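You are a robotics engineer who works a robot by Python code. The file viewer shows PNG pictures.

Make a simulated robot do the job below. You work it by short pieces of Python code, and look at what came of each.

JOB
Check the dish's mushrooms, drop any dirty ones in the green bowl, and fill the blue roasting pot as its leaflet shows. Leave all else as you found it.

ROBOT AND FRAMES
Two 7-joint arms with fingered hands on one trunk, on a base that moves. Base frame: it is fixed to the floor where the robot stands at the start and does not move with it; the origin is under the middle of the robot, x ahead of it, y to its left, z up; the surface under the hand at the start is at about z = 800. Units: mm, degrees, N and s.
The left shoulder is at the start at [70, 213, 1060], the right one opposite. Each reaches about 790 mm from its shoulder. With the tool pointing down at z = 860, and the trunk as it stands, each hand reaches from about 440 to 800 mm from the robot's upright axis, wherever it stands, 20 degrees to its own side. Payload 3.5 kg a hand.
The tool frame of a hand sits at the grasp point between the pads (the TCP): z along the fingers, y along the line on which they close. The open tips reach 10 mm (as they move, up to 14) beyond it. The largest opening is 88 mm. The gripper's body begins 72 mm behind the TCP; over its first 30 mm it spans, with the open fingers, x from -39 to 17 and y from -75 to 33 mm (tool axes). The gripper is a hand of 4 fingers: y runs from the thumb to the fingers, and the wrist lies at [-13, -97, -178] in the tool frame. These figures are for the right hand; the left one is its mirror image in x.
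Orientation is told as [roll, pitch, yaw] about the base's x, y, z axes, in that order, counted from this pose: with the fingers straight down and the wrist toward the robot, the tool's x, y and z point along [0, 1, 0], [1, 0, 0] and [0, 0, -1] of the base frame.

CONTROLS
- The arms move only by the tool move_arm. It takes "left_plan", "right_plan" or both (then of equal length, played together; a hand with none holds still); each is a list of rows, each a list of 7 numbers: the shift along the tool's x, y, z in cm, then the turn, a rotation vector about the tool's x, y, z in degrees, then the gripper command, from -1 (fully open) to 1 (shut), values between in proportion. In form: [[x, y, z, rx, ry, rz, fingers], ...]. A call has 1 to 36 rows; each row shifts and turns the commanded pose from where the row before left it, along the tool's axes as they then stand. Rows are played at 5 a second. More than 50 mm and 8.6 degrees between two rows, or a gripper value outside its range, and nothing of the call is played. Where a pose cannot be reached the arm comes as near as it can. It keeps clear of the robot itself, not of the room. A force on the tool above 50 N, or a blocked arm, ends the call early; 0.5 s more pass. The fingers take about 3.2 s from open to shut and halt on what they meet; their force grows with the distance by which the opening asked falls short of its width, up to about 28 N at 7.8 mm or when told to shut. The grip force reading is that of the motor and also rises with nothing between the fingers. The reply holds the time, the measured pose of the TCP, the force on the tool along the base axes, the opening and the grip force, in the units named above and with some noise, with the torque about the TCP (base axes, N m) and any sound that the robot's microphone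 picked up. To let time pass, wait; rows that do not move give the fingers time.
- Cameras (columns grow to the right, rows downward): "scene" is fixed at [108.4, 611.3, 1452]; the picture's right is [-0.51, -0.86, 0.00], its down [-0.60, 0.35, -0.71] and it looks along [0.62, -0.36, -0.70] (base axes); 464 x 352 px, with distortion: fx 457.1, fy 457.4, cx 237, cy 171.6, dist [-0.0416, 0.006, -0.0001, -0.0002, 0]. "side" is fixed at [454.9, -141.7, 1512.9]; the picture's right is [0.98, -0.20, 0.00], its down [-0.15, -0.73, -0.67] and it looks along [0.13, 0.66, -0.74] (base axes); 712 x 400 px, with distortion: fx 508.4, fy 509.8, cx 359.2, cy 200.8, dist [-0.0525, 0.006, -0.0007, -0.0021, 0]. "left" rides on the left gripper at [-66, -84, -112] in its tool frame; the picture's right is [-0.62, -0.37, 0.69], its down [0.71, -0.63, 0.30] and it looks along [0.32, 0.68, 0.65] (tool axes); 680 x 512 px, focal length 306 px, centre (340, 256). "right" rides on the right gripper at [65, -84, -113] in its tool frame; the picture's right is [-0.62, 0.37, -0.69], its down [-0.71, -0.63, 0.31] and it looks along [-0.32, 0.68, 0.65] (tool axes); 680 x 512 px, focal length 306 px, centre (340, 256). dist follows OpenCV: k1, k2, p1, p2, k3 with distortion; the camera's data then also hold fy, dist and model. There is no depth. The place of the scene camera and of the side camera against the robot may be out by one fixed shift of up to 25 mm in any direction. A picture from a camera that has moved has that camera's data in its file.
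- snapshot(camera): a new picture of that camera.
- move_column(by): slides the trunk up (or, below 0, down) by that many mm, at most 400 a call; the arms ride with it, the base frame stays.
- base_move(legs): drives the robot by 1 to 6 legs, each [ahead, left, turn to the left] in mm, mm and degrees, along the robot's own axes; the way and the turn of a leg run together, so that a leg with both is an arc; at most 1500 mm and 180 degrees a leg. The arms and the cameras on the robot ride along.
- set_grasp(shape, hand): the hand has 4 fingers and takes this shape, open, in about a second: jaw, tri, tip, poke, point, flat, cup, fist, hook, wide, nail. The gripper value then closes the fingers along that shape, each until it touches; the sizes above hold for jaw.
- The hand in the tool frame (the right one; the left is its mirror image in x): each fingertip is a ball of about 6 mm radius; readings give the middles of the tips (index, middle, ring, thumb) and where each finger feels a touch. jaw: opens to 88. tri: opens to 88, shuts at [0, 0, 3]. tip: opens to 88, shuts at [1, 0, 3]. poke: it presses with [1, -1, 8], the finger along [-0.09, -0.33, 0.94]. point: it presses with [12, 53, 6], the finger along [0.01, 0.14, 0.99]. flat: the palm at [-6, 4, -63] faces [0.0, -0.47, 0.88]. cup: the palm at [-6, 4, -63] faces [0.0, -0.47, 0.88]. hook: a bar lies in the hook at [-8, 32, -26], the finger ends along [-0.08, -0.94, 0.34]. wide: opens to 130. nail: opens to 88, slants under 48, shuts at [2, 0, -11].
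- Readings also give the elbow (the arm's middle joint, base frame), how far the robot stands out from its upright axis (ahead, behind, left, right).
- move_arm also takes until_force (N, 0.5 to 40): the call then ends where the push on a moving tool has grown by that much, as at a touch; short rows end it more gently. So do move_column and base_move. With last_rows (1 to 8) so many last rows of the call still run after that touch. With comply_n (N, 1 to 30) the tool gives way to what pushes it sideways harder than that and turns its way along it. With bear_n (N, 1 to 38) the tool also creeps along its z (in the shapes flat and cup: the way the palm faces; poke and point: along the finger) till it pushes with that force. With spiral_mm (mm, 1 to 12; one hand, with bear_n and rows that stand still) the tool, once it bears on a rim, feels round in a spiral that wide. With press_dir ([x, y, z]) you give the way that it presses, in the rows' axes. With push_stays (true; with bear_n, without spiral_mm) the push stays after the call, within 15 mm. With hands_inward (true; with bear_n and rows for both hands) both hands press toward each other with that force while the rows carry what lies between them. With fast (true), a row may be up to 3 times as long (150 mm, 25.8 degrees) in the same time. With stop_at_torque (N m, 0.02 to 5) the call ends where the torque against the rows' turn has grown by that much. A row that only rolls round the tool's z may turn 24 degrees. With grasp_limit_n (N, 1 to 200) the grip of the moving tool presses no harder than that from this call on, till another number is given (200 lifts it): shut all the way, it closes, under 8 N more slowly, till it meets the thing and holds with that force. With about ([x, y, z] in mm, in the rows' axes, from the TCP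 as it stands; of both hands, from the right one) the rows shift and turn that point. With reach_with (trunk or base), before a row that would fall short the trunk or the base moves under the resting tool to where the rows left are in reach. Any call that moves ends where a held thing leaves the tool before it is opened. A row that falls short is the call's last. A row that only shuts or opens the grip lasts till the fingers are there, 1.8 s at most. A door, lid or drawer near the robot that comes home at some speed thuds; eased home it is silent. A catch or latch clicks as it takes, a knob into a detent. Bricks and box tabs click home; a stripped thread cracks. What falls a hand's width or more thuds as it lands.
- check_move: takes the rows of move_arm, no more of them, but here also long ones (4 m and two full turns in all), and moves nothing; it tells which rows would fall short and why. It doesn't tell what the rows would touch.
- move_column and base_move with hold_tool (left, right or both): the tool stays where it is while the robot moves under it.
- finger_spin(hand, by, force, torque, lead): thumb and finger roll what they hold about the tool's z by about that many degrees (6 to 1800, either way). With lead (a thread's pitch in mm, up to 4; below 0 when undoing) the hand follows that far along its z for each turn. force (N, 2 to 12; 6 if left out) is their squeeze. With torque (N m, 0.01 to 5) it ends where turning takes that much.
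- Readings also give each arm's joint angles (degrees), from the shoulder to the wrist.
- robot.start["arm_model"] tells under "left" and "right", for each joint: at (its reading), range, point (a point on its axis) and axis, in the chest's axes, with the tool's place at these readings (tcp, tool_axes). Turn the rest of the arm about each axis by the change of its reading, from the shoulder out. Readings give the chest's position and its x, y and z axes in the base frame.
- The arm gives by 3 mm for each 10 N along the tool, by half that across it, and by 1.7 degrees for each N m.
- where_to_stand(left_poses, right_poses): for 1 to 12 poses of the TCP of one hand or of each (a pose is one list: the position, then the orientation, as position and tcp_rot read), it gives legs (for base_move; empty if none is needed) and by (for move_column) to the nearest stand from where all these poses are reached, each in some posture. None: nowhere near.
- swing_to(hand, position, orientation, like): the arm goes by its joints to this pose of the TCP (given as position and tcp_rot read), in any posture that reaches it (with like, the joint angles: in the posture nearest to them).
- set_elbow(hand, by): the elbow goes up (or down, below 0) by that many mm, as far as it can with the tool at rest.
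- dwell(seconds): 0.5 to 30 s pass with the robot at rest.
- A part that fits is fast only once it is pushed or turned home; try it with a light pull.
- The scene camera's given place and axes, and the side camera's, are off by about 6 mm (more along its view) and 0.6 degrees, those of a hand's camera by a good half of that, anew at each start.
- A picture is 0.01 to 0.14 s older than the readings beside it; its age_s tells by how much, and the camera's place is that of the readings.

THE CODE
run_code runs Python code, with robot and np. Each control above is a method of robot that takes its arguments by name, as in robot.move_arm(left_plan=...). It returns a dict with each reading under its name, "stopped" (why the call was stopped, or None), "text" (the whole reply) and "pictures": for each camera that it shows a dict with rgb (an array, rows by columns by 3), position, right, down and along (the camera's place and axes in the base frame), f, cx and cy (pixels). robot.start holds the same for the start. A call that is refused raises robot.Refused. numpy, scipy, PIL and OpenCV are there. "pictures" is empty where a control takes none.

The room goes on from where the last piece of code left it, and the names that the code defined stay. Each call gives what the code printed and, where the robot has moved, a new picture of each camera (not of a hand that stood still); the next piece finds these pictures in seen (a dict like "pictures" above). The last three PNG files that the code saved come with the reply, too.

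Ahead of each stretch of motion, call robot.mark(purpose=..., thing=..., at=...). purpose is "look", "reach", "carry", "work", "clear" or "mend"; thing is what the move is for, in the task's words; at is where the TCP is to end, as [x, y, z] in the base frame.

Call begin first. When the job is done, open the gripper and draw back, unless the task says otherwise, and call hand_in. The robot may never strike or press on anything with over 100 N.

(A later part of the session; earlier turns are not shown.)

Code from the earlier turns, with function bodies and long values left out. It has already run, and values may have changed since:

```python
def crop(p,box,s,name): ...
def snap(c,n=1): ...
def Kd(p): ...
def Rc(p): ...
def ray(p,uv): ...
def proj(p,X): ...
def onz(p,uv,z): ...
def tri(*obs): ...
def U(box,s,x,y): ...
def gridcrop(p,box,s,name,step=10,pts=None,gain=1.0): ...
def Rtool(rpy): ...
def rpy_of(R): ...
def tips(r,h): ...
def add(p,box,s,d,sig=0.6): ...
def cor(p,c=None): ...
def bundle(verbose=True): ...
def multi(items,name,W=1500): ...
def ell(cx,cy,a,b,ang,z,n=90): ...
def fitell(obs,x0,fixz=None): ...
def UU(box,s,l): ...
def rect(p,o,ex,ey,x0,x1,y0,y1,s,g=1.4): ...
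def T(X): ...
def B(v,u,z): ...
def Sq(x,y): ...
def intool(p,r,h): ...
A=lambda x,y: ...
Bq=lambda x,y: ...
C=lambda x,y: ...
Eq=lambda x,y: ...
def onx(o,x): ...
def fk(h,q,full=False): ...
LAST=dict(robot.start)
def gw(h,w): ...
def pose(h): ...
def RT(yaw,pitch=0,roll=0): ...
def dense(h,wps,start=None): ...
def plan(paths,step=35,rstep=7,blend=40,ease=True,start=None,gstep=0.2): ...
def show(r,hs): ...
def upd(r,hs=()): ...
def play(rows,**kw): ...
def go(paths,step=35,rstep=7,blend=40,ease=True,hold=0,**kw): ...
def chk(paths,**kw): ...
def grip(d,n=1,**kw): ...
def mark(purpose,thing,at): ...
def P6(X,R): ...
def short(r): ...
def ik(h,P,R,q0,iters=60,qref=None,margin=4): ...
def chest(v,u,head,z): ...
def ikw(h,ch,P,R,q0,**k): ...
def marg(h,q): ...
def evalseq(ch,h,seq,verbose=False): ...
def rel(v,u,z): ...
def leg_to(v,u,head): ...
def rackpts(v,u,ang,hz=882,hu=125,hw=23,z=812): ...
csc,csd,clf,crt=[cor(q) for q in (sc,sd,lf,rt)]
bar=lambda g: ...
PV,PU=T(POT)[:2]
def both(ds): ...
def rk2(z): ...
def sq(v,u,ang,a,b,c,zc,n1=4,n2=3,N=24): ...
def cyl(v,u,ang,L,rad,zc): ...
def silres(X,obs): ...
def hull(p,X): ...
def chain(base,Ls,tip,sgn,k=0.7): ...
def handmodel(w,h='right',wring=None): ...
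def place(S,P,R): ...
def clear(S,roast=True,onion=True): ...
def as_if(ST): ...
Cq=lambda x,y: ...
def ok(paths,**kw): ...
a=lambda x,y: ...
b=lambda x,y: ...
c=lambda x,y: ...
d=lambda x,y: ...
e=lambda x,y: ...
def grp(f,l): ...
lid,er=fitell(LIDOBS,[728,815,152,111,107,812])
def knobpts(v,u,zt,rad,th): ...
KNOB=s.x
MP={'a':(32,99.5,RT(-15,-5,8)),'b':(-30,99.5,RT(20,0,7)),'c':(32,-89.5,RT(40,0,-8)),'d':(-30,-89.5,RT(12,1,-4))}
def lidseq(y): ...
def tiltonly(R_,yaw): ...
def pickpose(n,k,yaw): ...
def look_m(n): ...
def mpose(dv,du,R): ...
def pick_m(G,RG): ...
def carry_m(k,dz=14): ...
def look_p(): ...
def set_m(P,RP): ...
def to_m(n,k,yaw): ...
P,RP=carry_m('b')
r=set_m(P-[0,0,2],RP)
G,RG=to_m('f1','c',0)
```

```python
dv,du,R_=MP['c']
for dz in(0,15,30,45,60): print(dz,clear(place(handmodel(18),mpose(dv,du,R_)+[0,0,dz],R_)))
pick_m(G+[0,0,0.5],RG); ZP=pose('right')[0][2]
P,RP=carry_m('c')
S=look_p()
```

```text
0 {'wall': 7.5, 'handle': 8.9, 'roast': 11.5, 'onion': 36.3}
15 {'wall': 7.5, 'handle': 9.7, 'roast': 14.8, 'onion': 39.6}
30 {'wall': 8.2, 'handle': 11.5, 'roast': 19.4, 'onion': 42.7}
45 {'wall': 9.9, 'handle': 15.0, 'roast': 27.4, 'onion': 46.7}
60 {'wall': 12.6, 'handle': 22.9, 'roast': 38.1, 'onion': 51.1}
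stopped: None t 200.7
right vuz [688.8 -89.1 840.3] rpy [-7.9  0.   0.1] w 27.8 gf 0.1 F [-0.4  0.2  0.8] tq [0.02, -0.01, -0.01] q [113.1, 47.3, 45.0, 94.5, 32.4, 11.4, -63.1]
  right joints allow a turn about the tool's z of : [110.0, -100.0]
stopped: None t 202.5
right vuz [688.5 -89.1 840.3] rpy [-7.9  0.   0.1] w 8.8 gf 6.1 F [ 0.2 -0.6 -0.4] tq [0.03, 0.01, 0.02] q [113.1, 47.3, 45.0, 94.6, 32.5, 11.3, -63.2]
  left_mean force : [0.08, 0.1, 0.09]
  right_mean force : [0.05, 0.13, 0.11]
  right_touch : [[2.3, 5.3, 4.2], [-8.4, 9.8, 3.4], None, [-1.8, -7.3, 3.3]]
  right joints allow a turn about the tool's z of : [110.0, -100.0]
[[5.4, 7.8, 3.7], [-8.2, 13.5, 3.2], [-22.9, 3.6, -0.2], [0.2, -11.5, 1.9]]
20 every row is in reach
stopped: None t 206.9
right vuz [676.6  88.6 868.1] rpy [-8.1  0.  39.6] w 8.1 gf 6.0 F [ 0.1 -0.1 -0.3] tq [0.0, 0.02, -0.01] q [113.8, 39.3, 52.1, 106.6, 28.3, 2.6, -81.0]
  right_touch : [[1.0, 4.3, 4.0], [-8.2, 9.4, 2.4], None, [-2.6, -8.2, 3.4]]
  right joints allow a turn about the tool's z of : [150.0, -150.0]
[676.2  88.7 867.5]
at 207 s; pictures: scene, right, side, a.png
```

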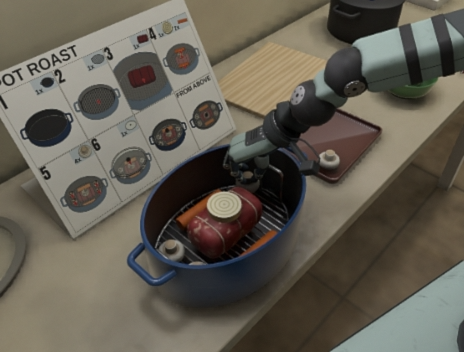

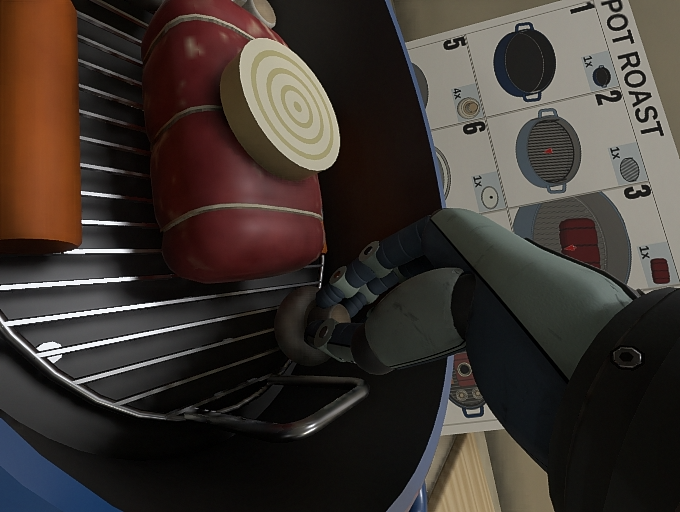

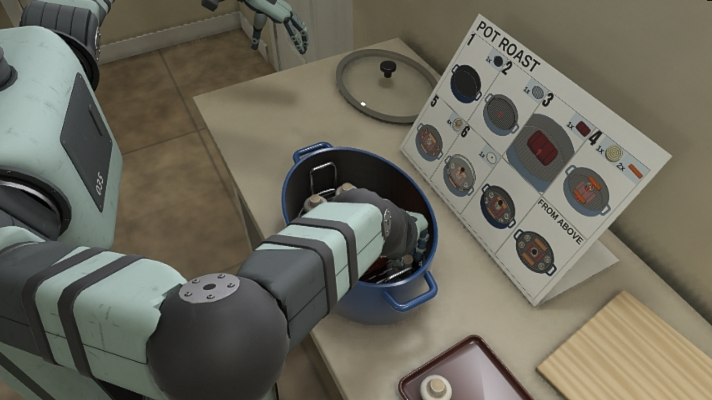

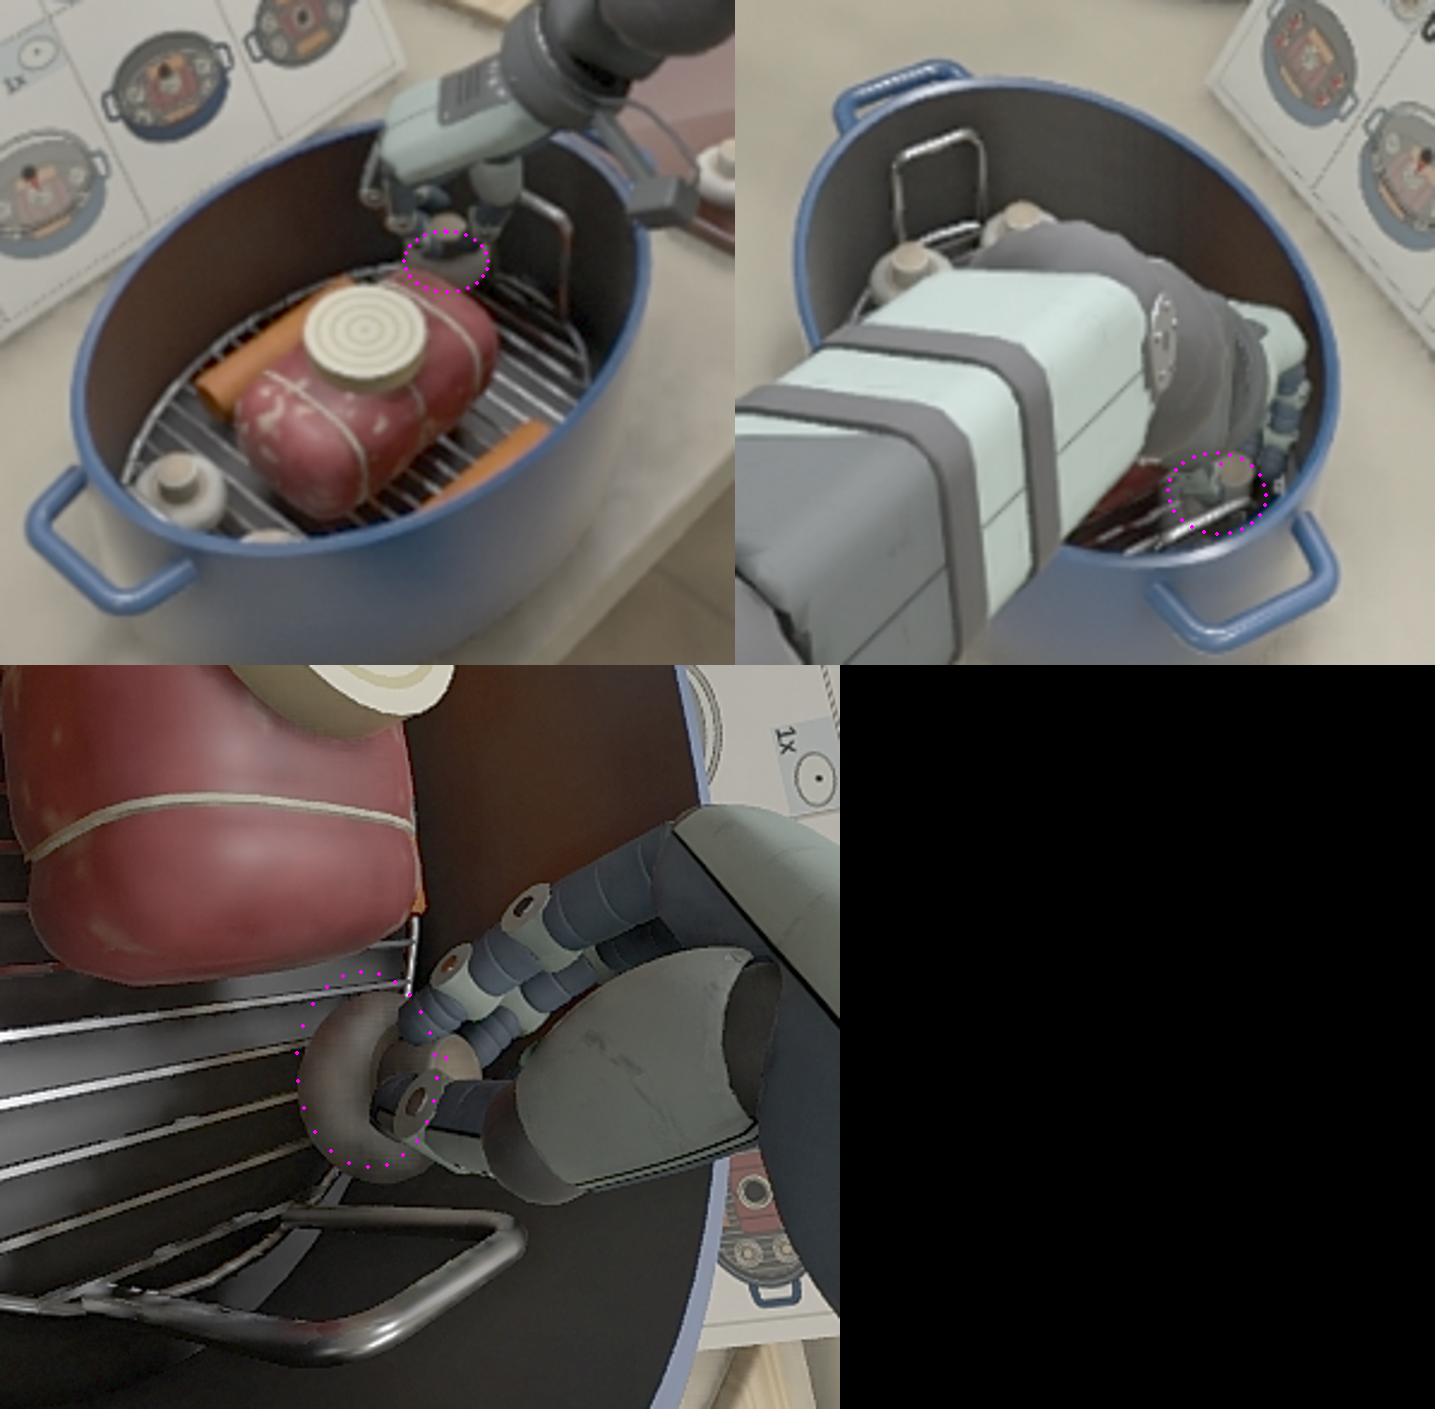

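```python
r=set_m(P+B(0,2,-0.7),RP)
assert not r.get('right_touch')
G,RG=to_m('n1','d',-8)
cp=look_m('n1')
```

```text
stopped: stopped in row 9 (right hand): the force on the tool changed by as much as was asked; the commanded pose now lies on the row's line, as far along as the tool got t 209.2
right vuz [676.7  89.5 853.2] rpy [-8.   0.  40.1] w 7.8 gf 6.3 F [-0.6 -1.   0.4] tq [0.05, -0.02, 0.05] q [112.1, 38.6, 51.3, 105.7, 26.6, 3.2, -82.2]
  right_touch : [[2.1, 4.4, 4.3], [-7.9, 8.1, 3.0], None, [-2.2, -7.7, 3.6]]
  right joints allow a turn about the tool's z of : [150.0, -150.0]
  stopped in row 9 (right hand) : the force on the tool changed by as much as was asked; the commanded pose now lies on the row's line, as far along as the tool got
dz 0.37776098925178303
stopped: None t 210.6
right vuz [676.8  89.4 853. ] rpy [-8.   0.  40.1] w 29.0 gf 0.0 F [-0.4 -0.2  0.6] tq [-0.02, 0.02, 0.01] q [112.1, 38.6, 51.3, 105.7, 26.6, 3.2, -82.2]
  left_mean force : [-0.02, -0.13, 0.16]
  right_mean force : [0.05, -0.18, 0.02]
  right joints allow a turn about the tool's z of : [150.0, -150.0]
[[5.0, 21.1, 3.6], [-8.8, 22.9, 3.9], [-23.0, 21.6, -0.1], [0.0, -22.3, 3.0]]
19 every row is in reach
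stopped: None t 214.4
right vuz [620.4 -95.8 855.6] rpy [-4.   1.1 -8.1] w 33.0 gf 0.1 F [ 0.1 -0.   0.1] tq [-0.02, -0.03, 0.0] q [121.2, 59.2, 43.2, 109.2, 40.3, 16.5, -55.4]
  right joints allow a turn about the tool's z of : [250.0, -220.0]
[620.8 -95.9 840. ]
at 214 s; pictures: scene, right, side, a.png
```

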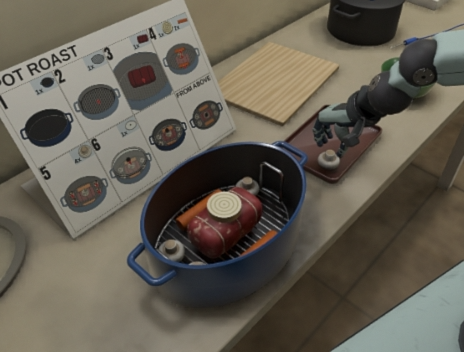

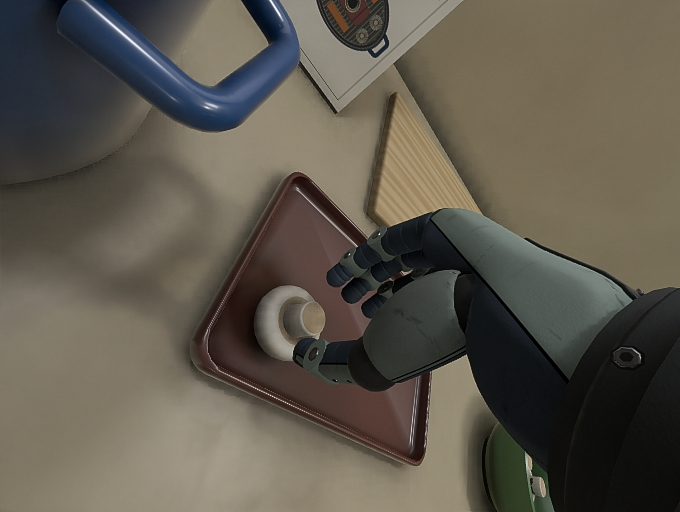

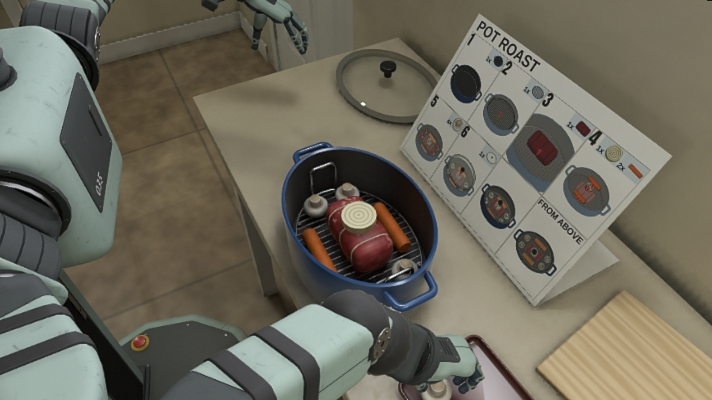

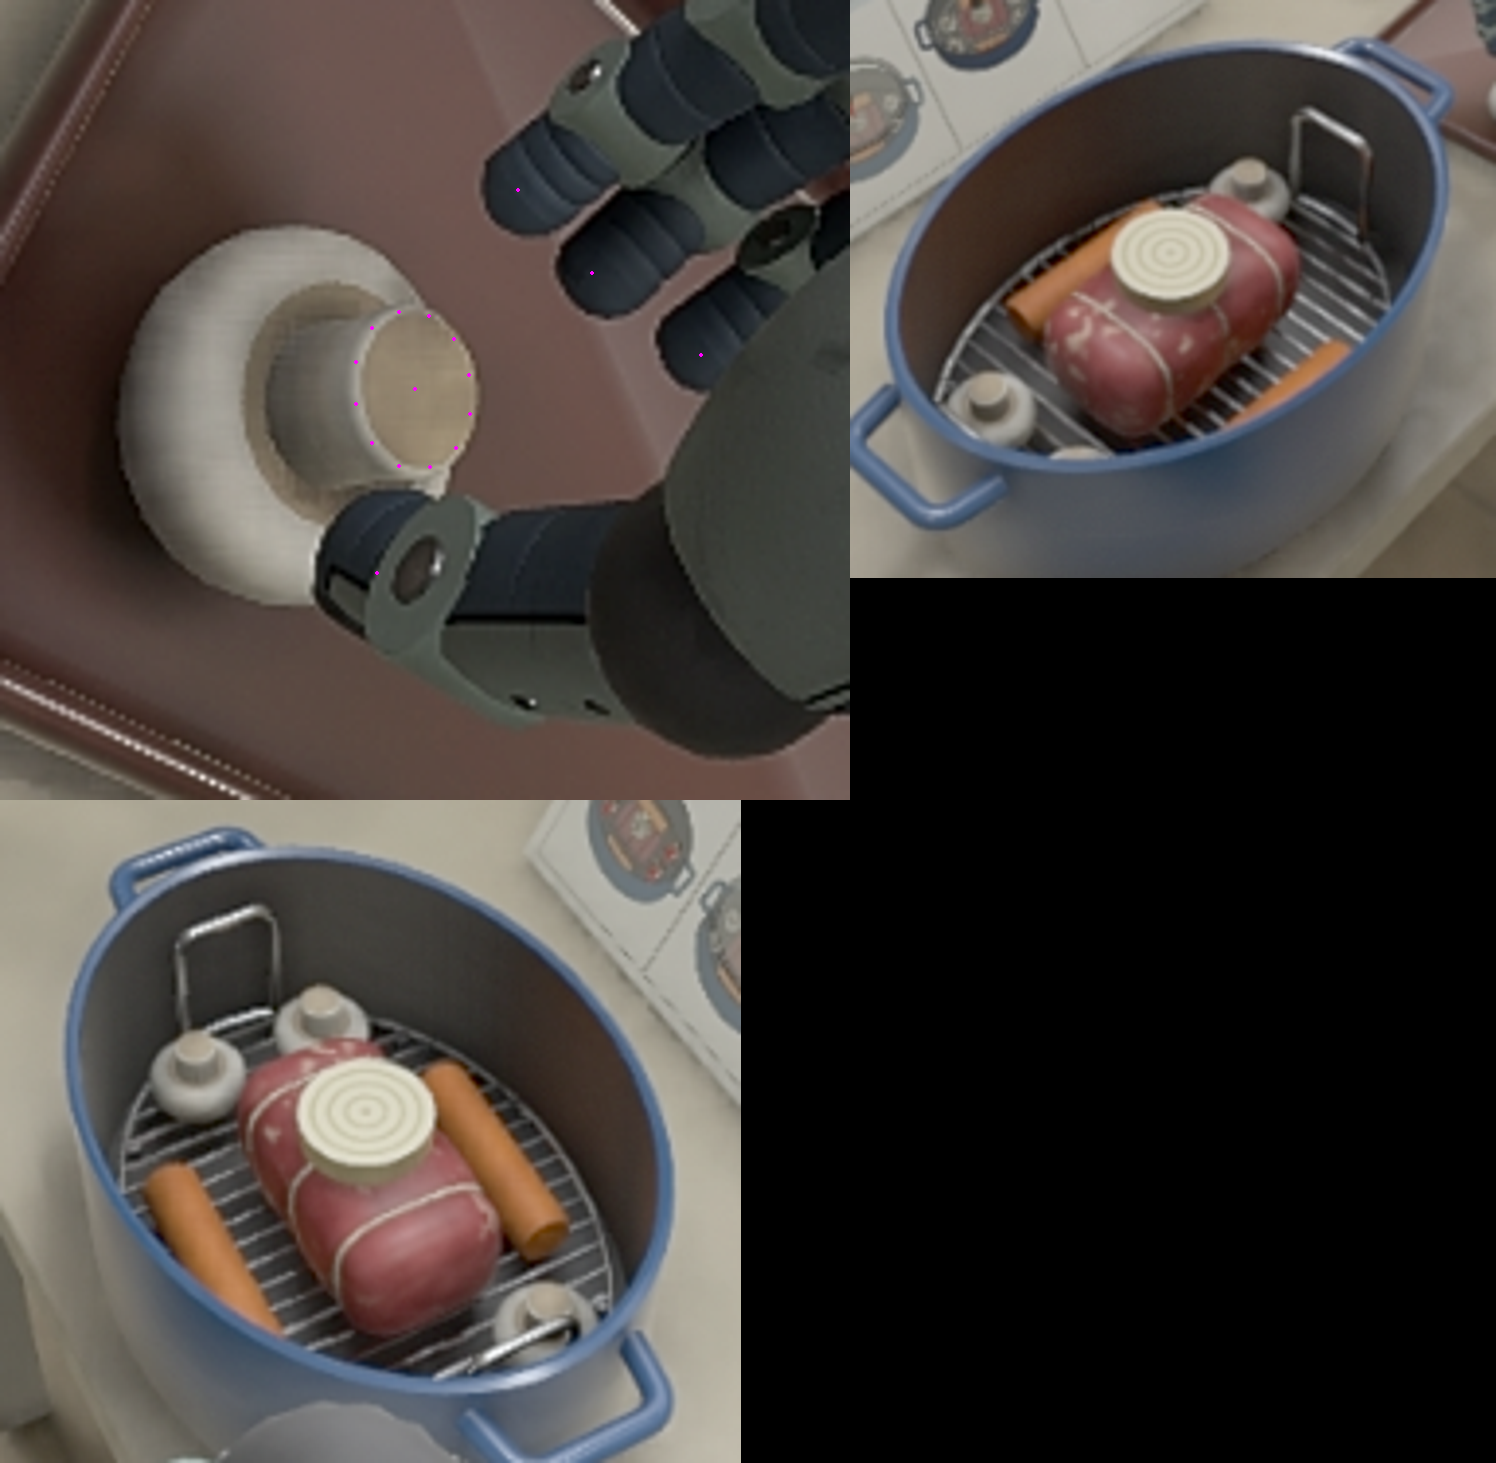

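```python
dv,du,R_=MP['d']
for dz in(0,15,30,45,60): print(dz,clear(place(handmodel(18),mpose(dv,du,R_)+[0,0,dz],R_)))
pick_m(G+B(0,-0.8,0.3),RG); ZP=pose('right')[0][2]
P,RP=carry_m('d')
S=look_p()
```

```text
0 {'wall': 10.4, 'handle': 6.2, 'roast': 9.0, 'onion': 35.3}
15 {'wall': 10.4, 'handle': 6.3, 'roast': 12.6, 'onion': 37.2}
30 {'wall': 14.1, 'handle': 5.7, 'roast': 17.4, 'onion': 39.8}
45 {'wall': 16.3, 'handle': 8.9, 'roast': 24.9, 'onion': 43.6}
60 {'wall': 21.1, 'handle': 20.6, 'roast': 35.7, 'onion': 48.1}
stopped: None t 215.5
right vuz [620.4 -97.2 839.9] rpy [-4.   1.1 -8.1] w 30.3 gf 0.1 F [ 0.5  0.5 -0.1] tq [0.0, 0.04, -0.03] q [118.9, 58.8, 42.4, 108.3, 37.5, 17.6, -56.3]
  right joints allow a turn about the tool's z of : [260.0, -220.0]
stopped: None t 217.5
right vuz [620.3 -97.1 840.1] rpy [-3.9  1.1 -7.9] w 10.3 gf 6.0 F [-0.2  0.1  0.5] tq [-0.02, 0.03, 0.01] q [118.9, 58.8, 42.4, 108.3, 37.5, 17.6, -56.3]
  left_mean force : [0.12, -0.03, 0.23]
  right_mean force : [0.06, 0.07, 0.33]
  right_touch : [[3.7, 6.0, 4.1], [-6.6, 5.1, 3.1], None, [-1.7, -11.8, 2.1]]
  right joints allow a turn about the tool's z of : [260.0, -220.0]
[[5.6, 9.2, 3.2], [-9.7, 9.1, 2.2], [-23.1, 3.6, -0.4], [-0.5, -15.2, 2.6]]
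20 every row is in reach
stopped: None t 221.8
right vuz [616.6  88.  867.8] rpy [-4.5  0.7 11.7] w 11.0 gf 4.3 F [-0.4 -0.4 -0.6] tq [0.01, 0.02, -0.02] q [118.7, 40.1, 51.8, 124.6, 42.4, 23.2, -42.4]
  right_touch : [[3.6, 5.7, 4.4], [-5.5, 6.0, 3.4], None, [-0.9, -11.5, 2.7]]
  right joints allow a turn about the tool's z of : [160.0, -170.0]
[615.2  89.  867.7]
at 222 s; pictures: scene, right, side, a.png
```

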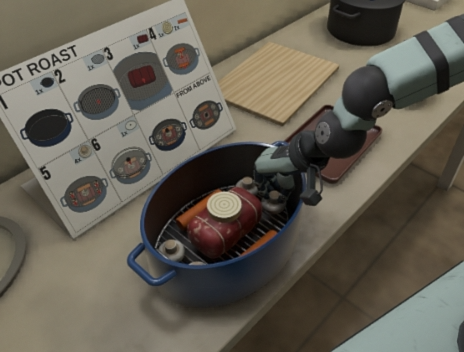

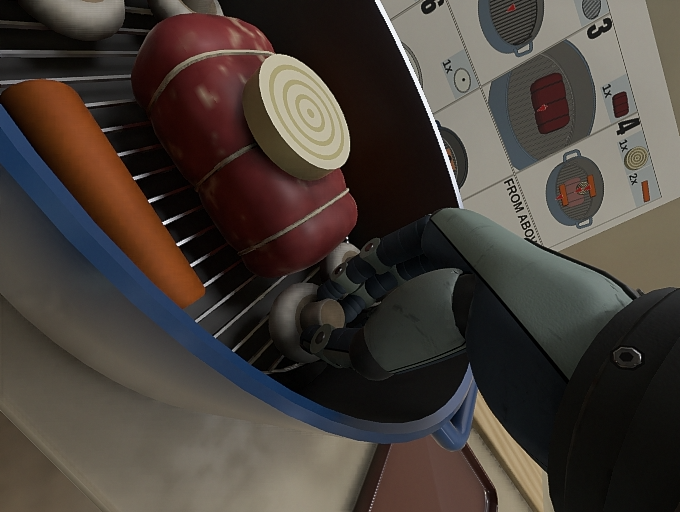

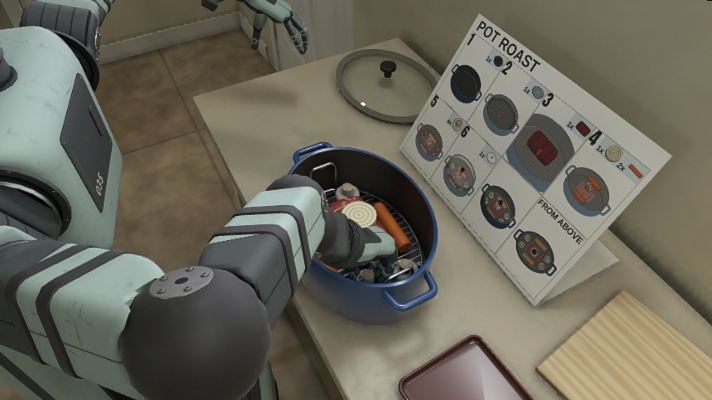

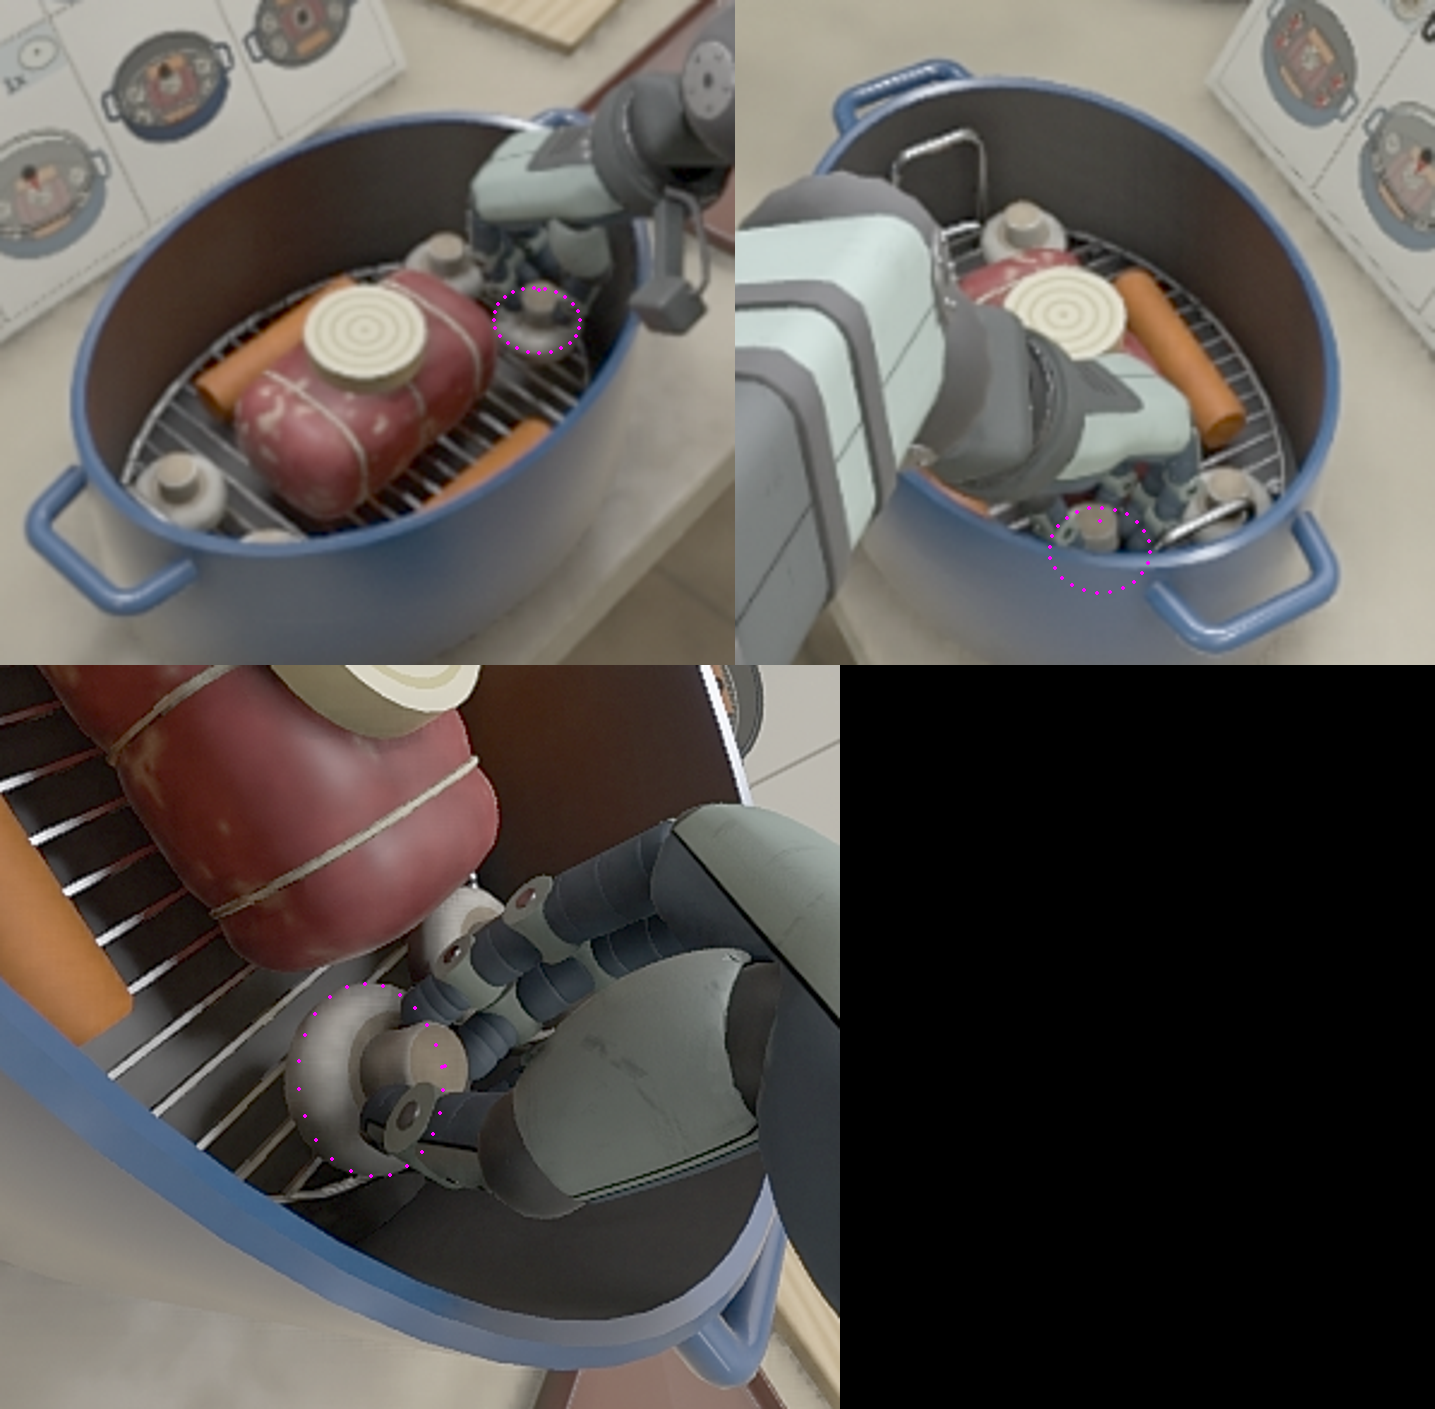

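```python
r=set_m(P+B(1,0,-0.7),RP)
assert not r.get('right_touch')
RK=RT(-38); KC=B(935.9,570.2,0); GK=KC+[0,0,845.5]-2.5*RK[:,0]
t,R=pose('right'); tl_,Rl_=pose('left')
path={'right':[(t+[0,0,20],R),(t+[0,0,92],R),(B(570,-70,965),RT(42,6),50),(B(555,-135,960),RT(58,10),60)],
      'left':[(tl_,Rl_),(tl_*0.7+0.3*(GK+[0,0,90]),Rl_,80),(GK+[0,0,65],RK,60),(GK+[0,0,30],RK,58)]}
kw=dict(step=[12,24,36,22],blend=24)
s=ok(path,**kw); print(s)
DL=B(PV-935.9,PU-570.2,0)
print(ok({'left':[(GK+[0,0,65],RK),(GK,RK),(GK+B(-20,0,60),RK),(GK+B(-260,-20,150),RK),(GK+DL+[0,0,150],RK),(GK+DL+[0,0,100],RK)]}))
if 'every row' in s:
    mark('reach','lid',GK)
    r=go(path,**kw); print(T(GK))
    S40={c:dict(snap(c,5),cam=c) for c in ['right','scene','side','left']}; st40=dict(LAST); L40=cor(S40['left'])
    multi([(S40['scene'],(130,130,320,300),3.9,None,1.6),(S40['side'],(265,135,455,305),3.9,None,1.6),(L40,(280,200,480,400),3.7,np.r_[hull(L40,knobpts(*KNOB)),proj(L40,tips(r,'left'))]),(S40['side'],(320,0,460,130),5,np.r_[hull(csd,knobpts(*KNOB)),proj(csd,tips(r,'left'))])],'a.png')
```

```text
stopped: stopped in row 9 (right hand): the force on the tool changed by as much as was asked; the commanded pose now lies on the row's line, as far along as the tool got t 224.0
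right vuz [615.3  91.7 853.9] rpy [-4.   1.1 12.1] w 10.2 gf 4.6 F [-0.1 -0.5 -0.2] tq [-0.01, -0.01, -0.01] q [116.7, 39.8, 51.0, 123.7, 40.5, 24.1, -44.1]
  right_touch : [[4.2, 6.1, 4.4], [-5.7, 5.5, 2.2], None, [-2.7, -10.4, 3.5]]
  right joints allow a turn about the tool's z of : [160.0, -170.0]
  stopped in row 9 (right hand) : the force on the tool changed by as much as was asked; the commanded pose now lies on the row's line, as far along as the tool got
dz 0.932788603106701
stopped: None t 225.5
right vuz [615.4  91.8 853.9] rpy [-4.   1.1 12.1] w 26.7 gf 0.1 F [-0.8  0.1 -0.1] tq [-0.04, 0.01, -0.02] q [116.7, 39.8, 51.0, 123.8, 40.5, 24.1, -44.1]
  left_mean force : [-0.03, 0.11, -0.2]
  right_mean force : [0.13, 0.02, 0.03]
  right joints allow a turn about the tool's z of : [160.0, -170.0]
[[4.9, 21.6, 4.8], [-9.4, 21.0, 2.8], [-24.5, 21.7, -0.3], [-0.1, -22.2, 3.2]]
14 every row is in reach
32 every row is in reach
stopped: None t 229.4
right vuz [ 556.3 -137.1  958.9] rpy [ 0.3  9.8 58. ] w 59.3 gf 0.1 F [ 0.8 -0.2 -0.8] tq [-0.05, 0.0, -0.01] q [139.2, 56.0, 34.7, 85.8, 57.7, -46.2, -130.4]
left vuz [934.1 567.9 874.1] rpy [  0.1  -0.1 -37.9] w 60.1 gf 0.2 F [-0.2 -0.1  0.4] tq [0.03, 0.0, -0.01] q [106.1, 44.0, 42.9, 51.1, 24.0, -32.3, -80.3]
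  left joints allow a turn about the tool's z of : [20.0, -90.0]
  right joints allow a turn about the tool's z of : [310.0, -140.0]
[934.4 568.2 845.5]
at 229 s; pictures: scene, right, left, side, a.png
```

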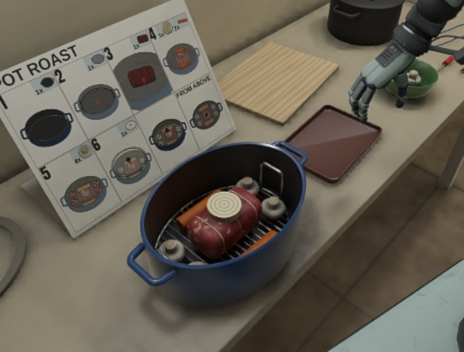

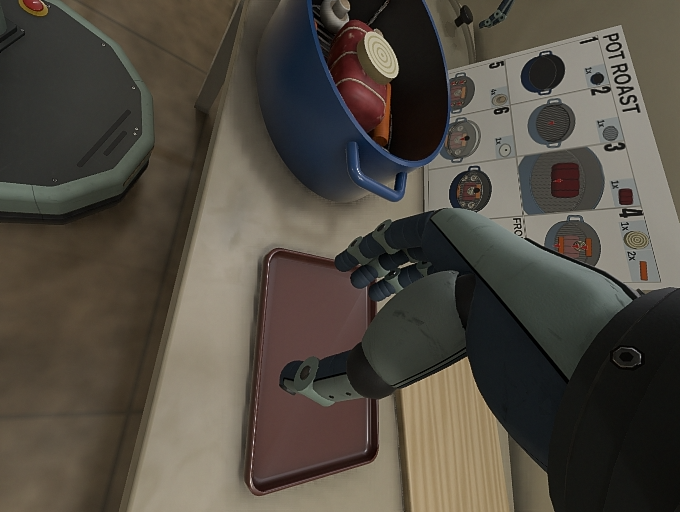

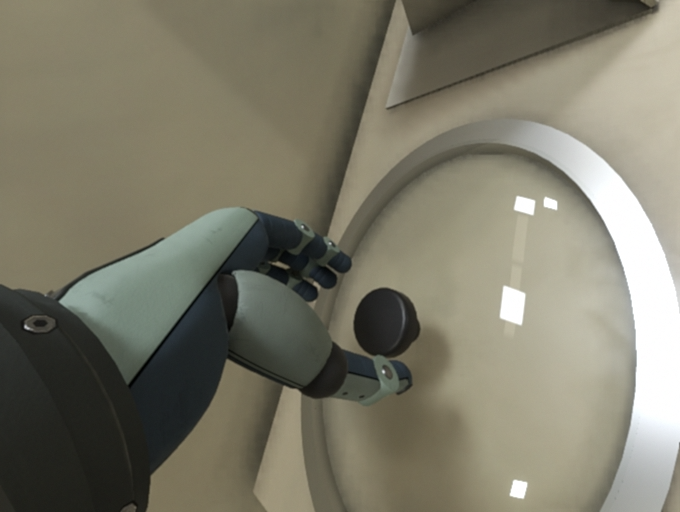

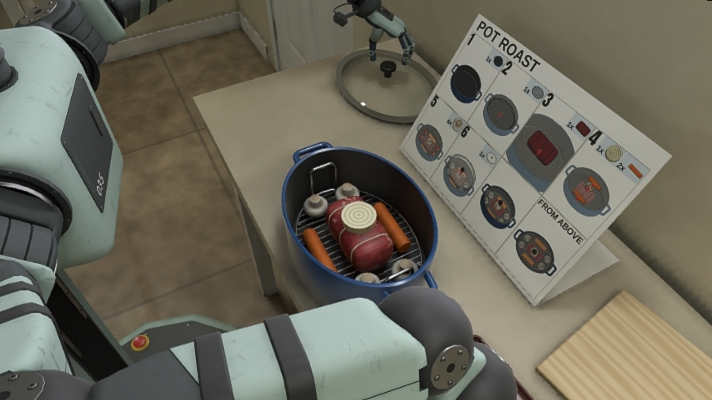

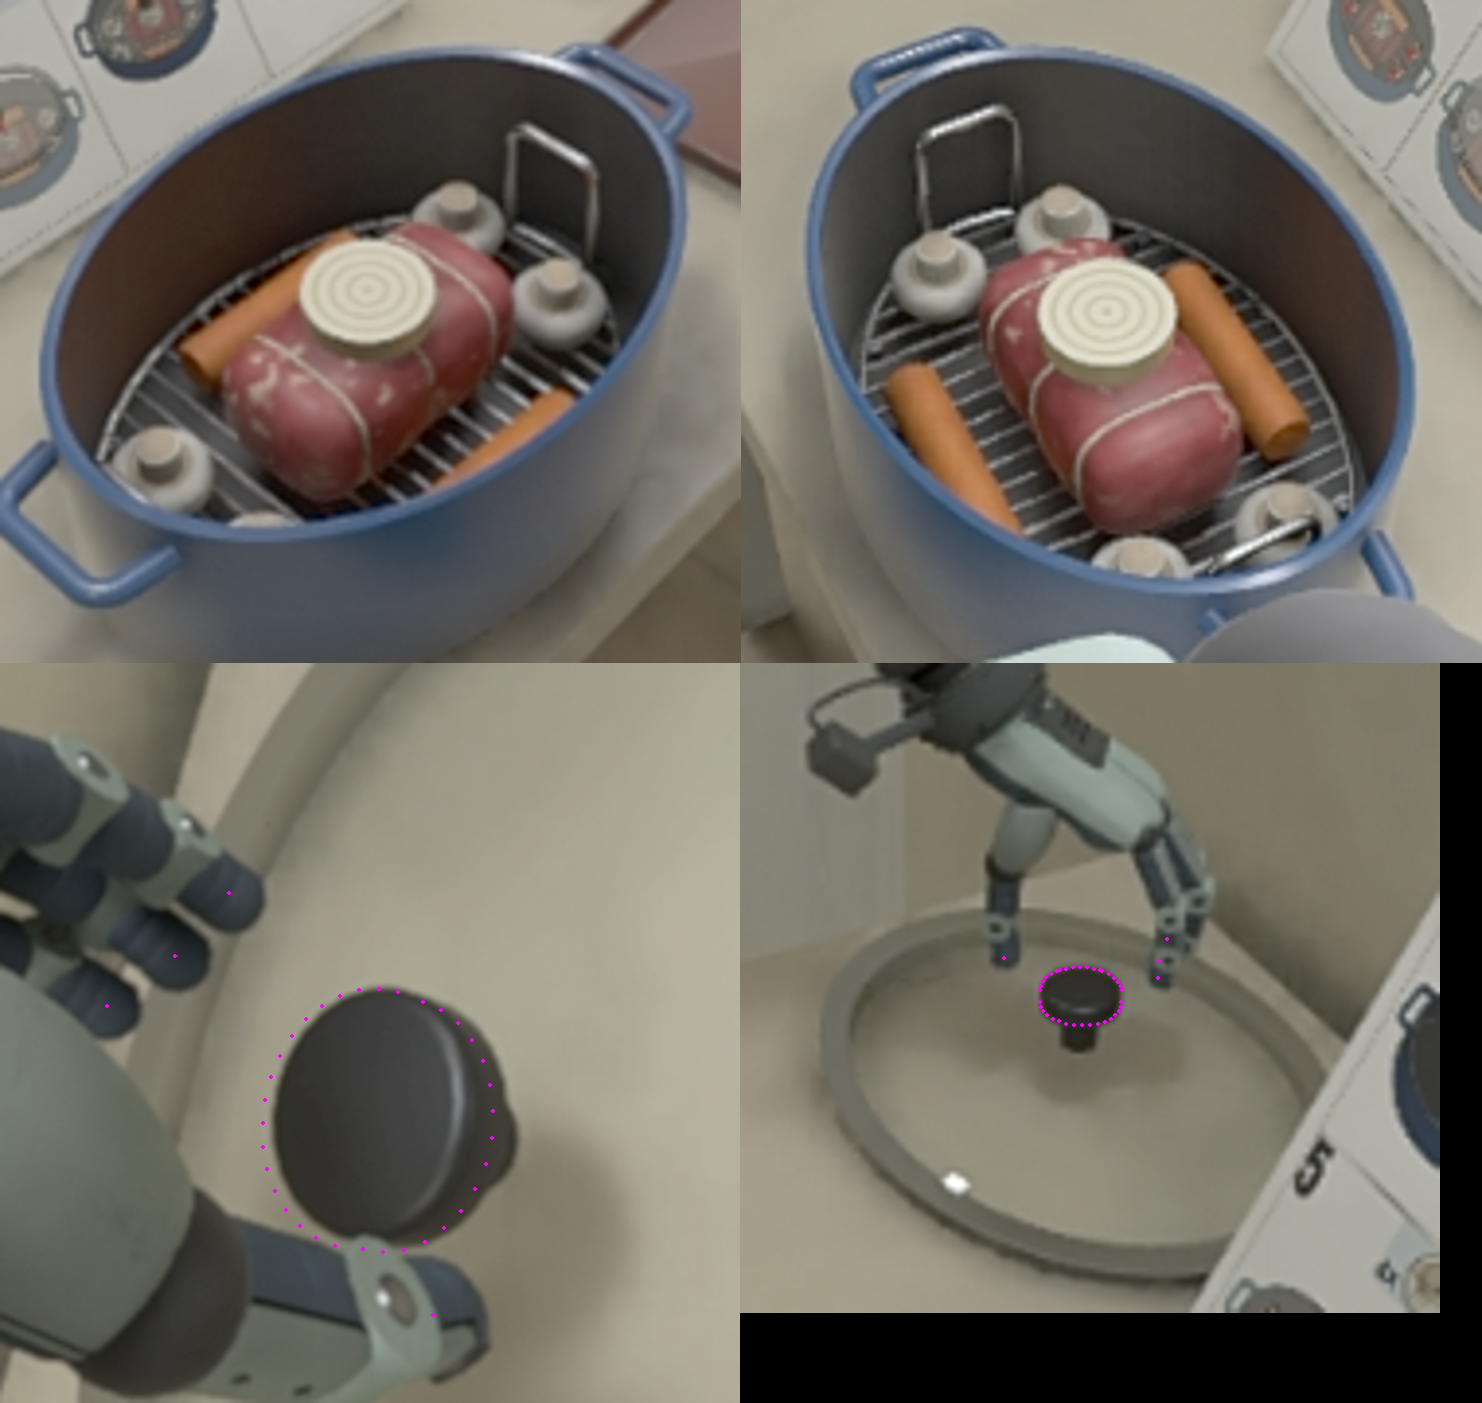

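```python
GK=KC+[0,0,844.5]-3.2*RK[:,0]
r=go({'left':[(GK,RK,54)]},step=9)
assert not short(r)
r=grip({'left':0},n=3,grasp_limit_n=24); print(r['left_fingertips'])
TK,RK0=pose('left')
tch=r.get('left_touch')
if tch and tch[3] is not None:
    mark('carry','lid',GK+DL+[0,0,104])
    r=go({'left':[(TK+[0,0,22],RK0)]},step=7,hold=3); print(r['left_fingertips'])
S41={c:dict(snap(c,4),cam=c) for c in ['right','scene','side','left']}; st41=dict(LAST); L41=cor(S41['left'])
t,R=pose('left'); E=ell(*lid)+t-TK
multi([(L41,(230,60,680,512),1.7,proj(L41,E),1.1),(S41['side'],(320,0,460,130),5,proj(csd,E)),(S41['scene'],(0,180,80,320),4,proj(csc,E))],'a.png')
```

```text
stopped: None t 230.8
left vuz [934.5 566.3 845.3] rpy [  0.1  -0.1 -37.9] w 55.2 gf 0.1 F [ 0.5 -0.7  0.1] tq [0.0, -0.04, -0.03] q [101.7, 43.6, 43.5, 49.6, 20.5, -31.3, -79.7]
  left joints allow a turn about the tool's z of : [20.0, -90.0]
stopped: None t 233.9
left vuz [934.2 566.5 845.4] rpy [  0.1   0.1 -38. ] w 19.5 gf 16.3 F [-0.3 -0.  -0.5] tq [-0.04, 0.02, 0.0] q [102.1, 43.7, 43.3, 50.0, 20.9, -31.3, -79.7]
  left_mean force : [-0.11, 0.16, -0.07]
  left_touch : [[-3.2, 20.3, -6.2], [8.3, 13.4, -1.9], None, [1.5, -17.4, -5.8]]
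  right_mean force : [-0.04, 0.06, -0.27]
  left joints allow a turn about the tool's z of : [20.0, -90.0]
[[-5.7, 16.6, 3.5], [10.2, 12.1, 2.6], [23.0, 8.7, 0.0], [0.2, -18.3, 2.6]]
stopped: None t 236.3
left vuz [933.5 568.3 868.4] rpy [  0.1   0.1 -38. ] w 19.5 gf 24.2 F [ 0.2  0.2 -6.5] tq [-0.02, 0.03, 0.0] q [105.9, 44.0, 42.1, 51.6, 22.9, -32.0, -79.5]
  left_mean force : [-0.11, 0.19, -6.46]
  left_touch : [[-2.7, 19.7, -6.9], [7.8, 13.6, -1.1], None, [0.2, -16.9, -5.9]]
  right_mean force : [-0.22, -0.16, -0.08]
  left joints allow a turn about the tool's z of : [20.0, -90.0]
[[-3.9, 15.4, 3.2], [9.3, 11.8, 2.0], [23.0, 8.7, 0.0], [-1.6, -17.8, 2.3]]
at 236 s; pictures: scene, left, side, a.png
```

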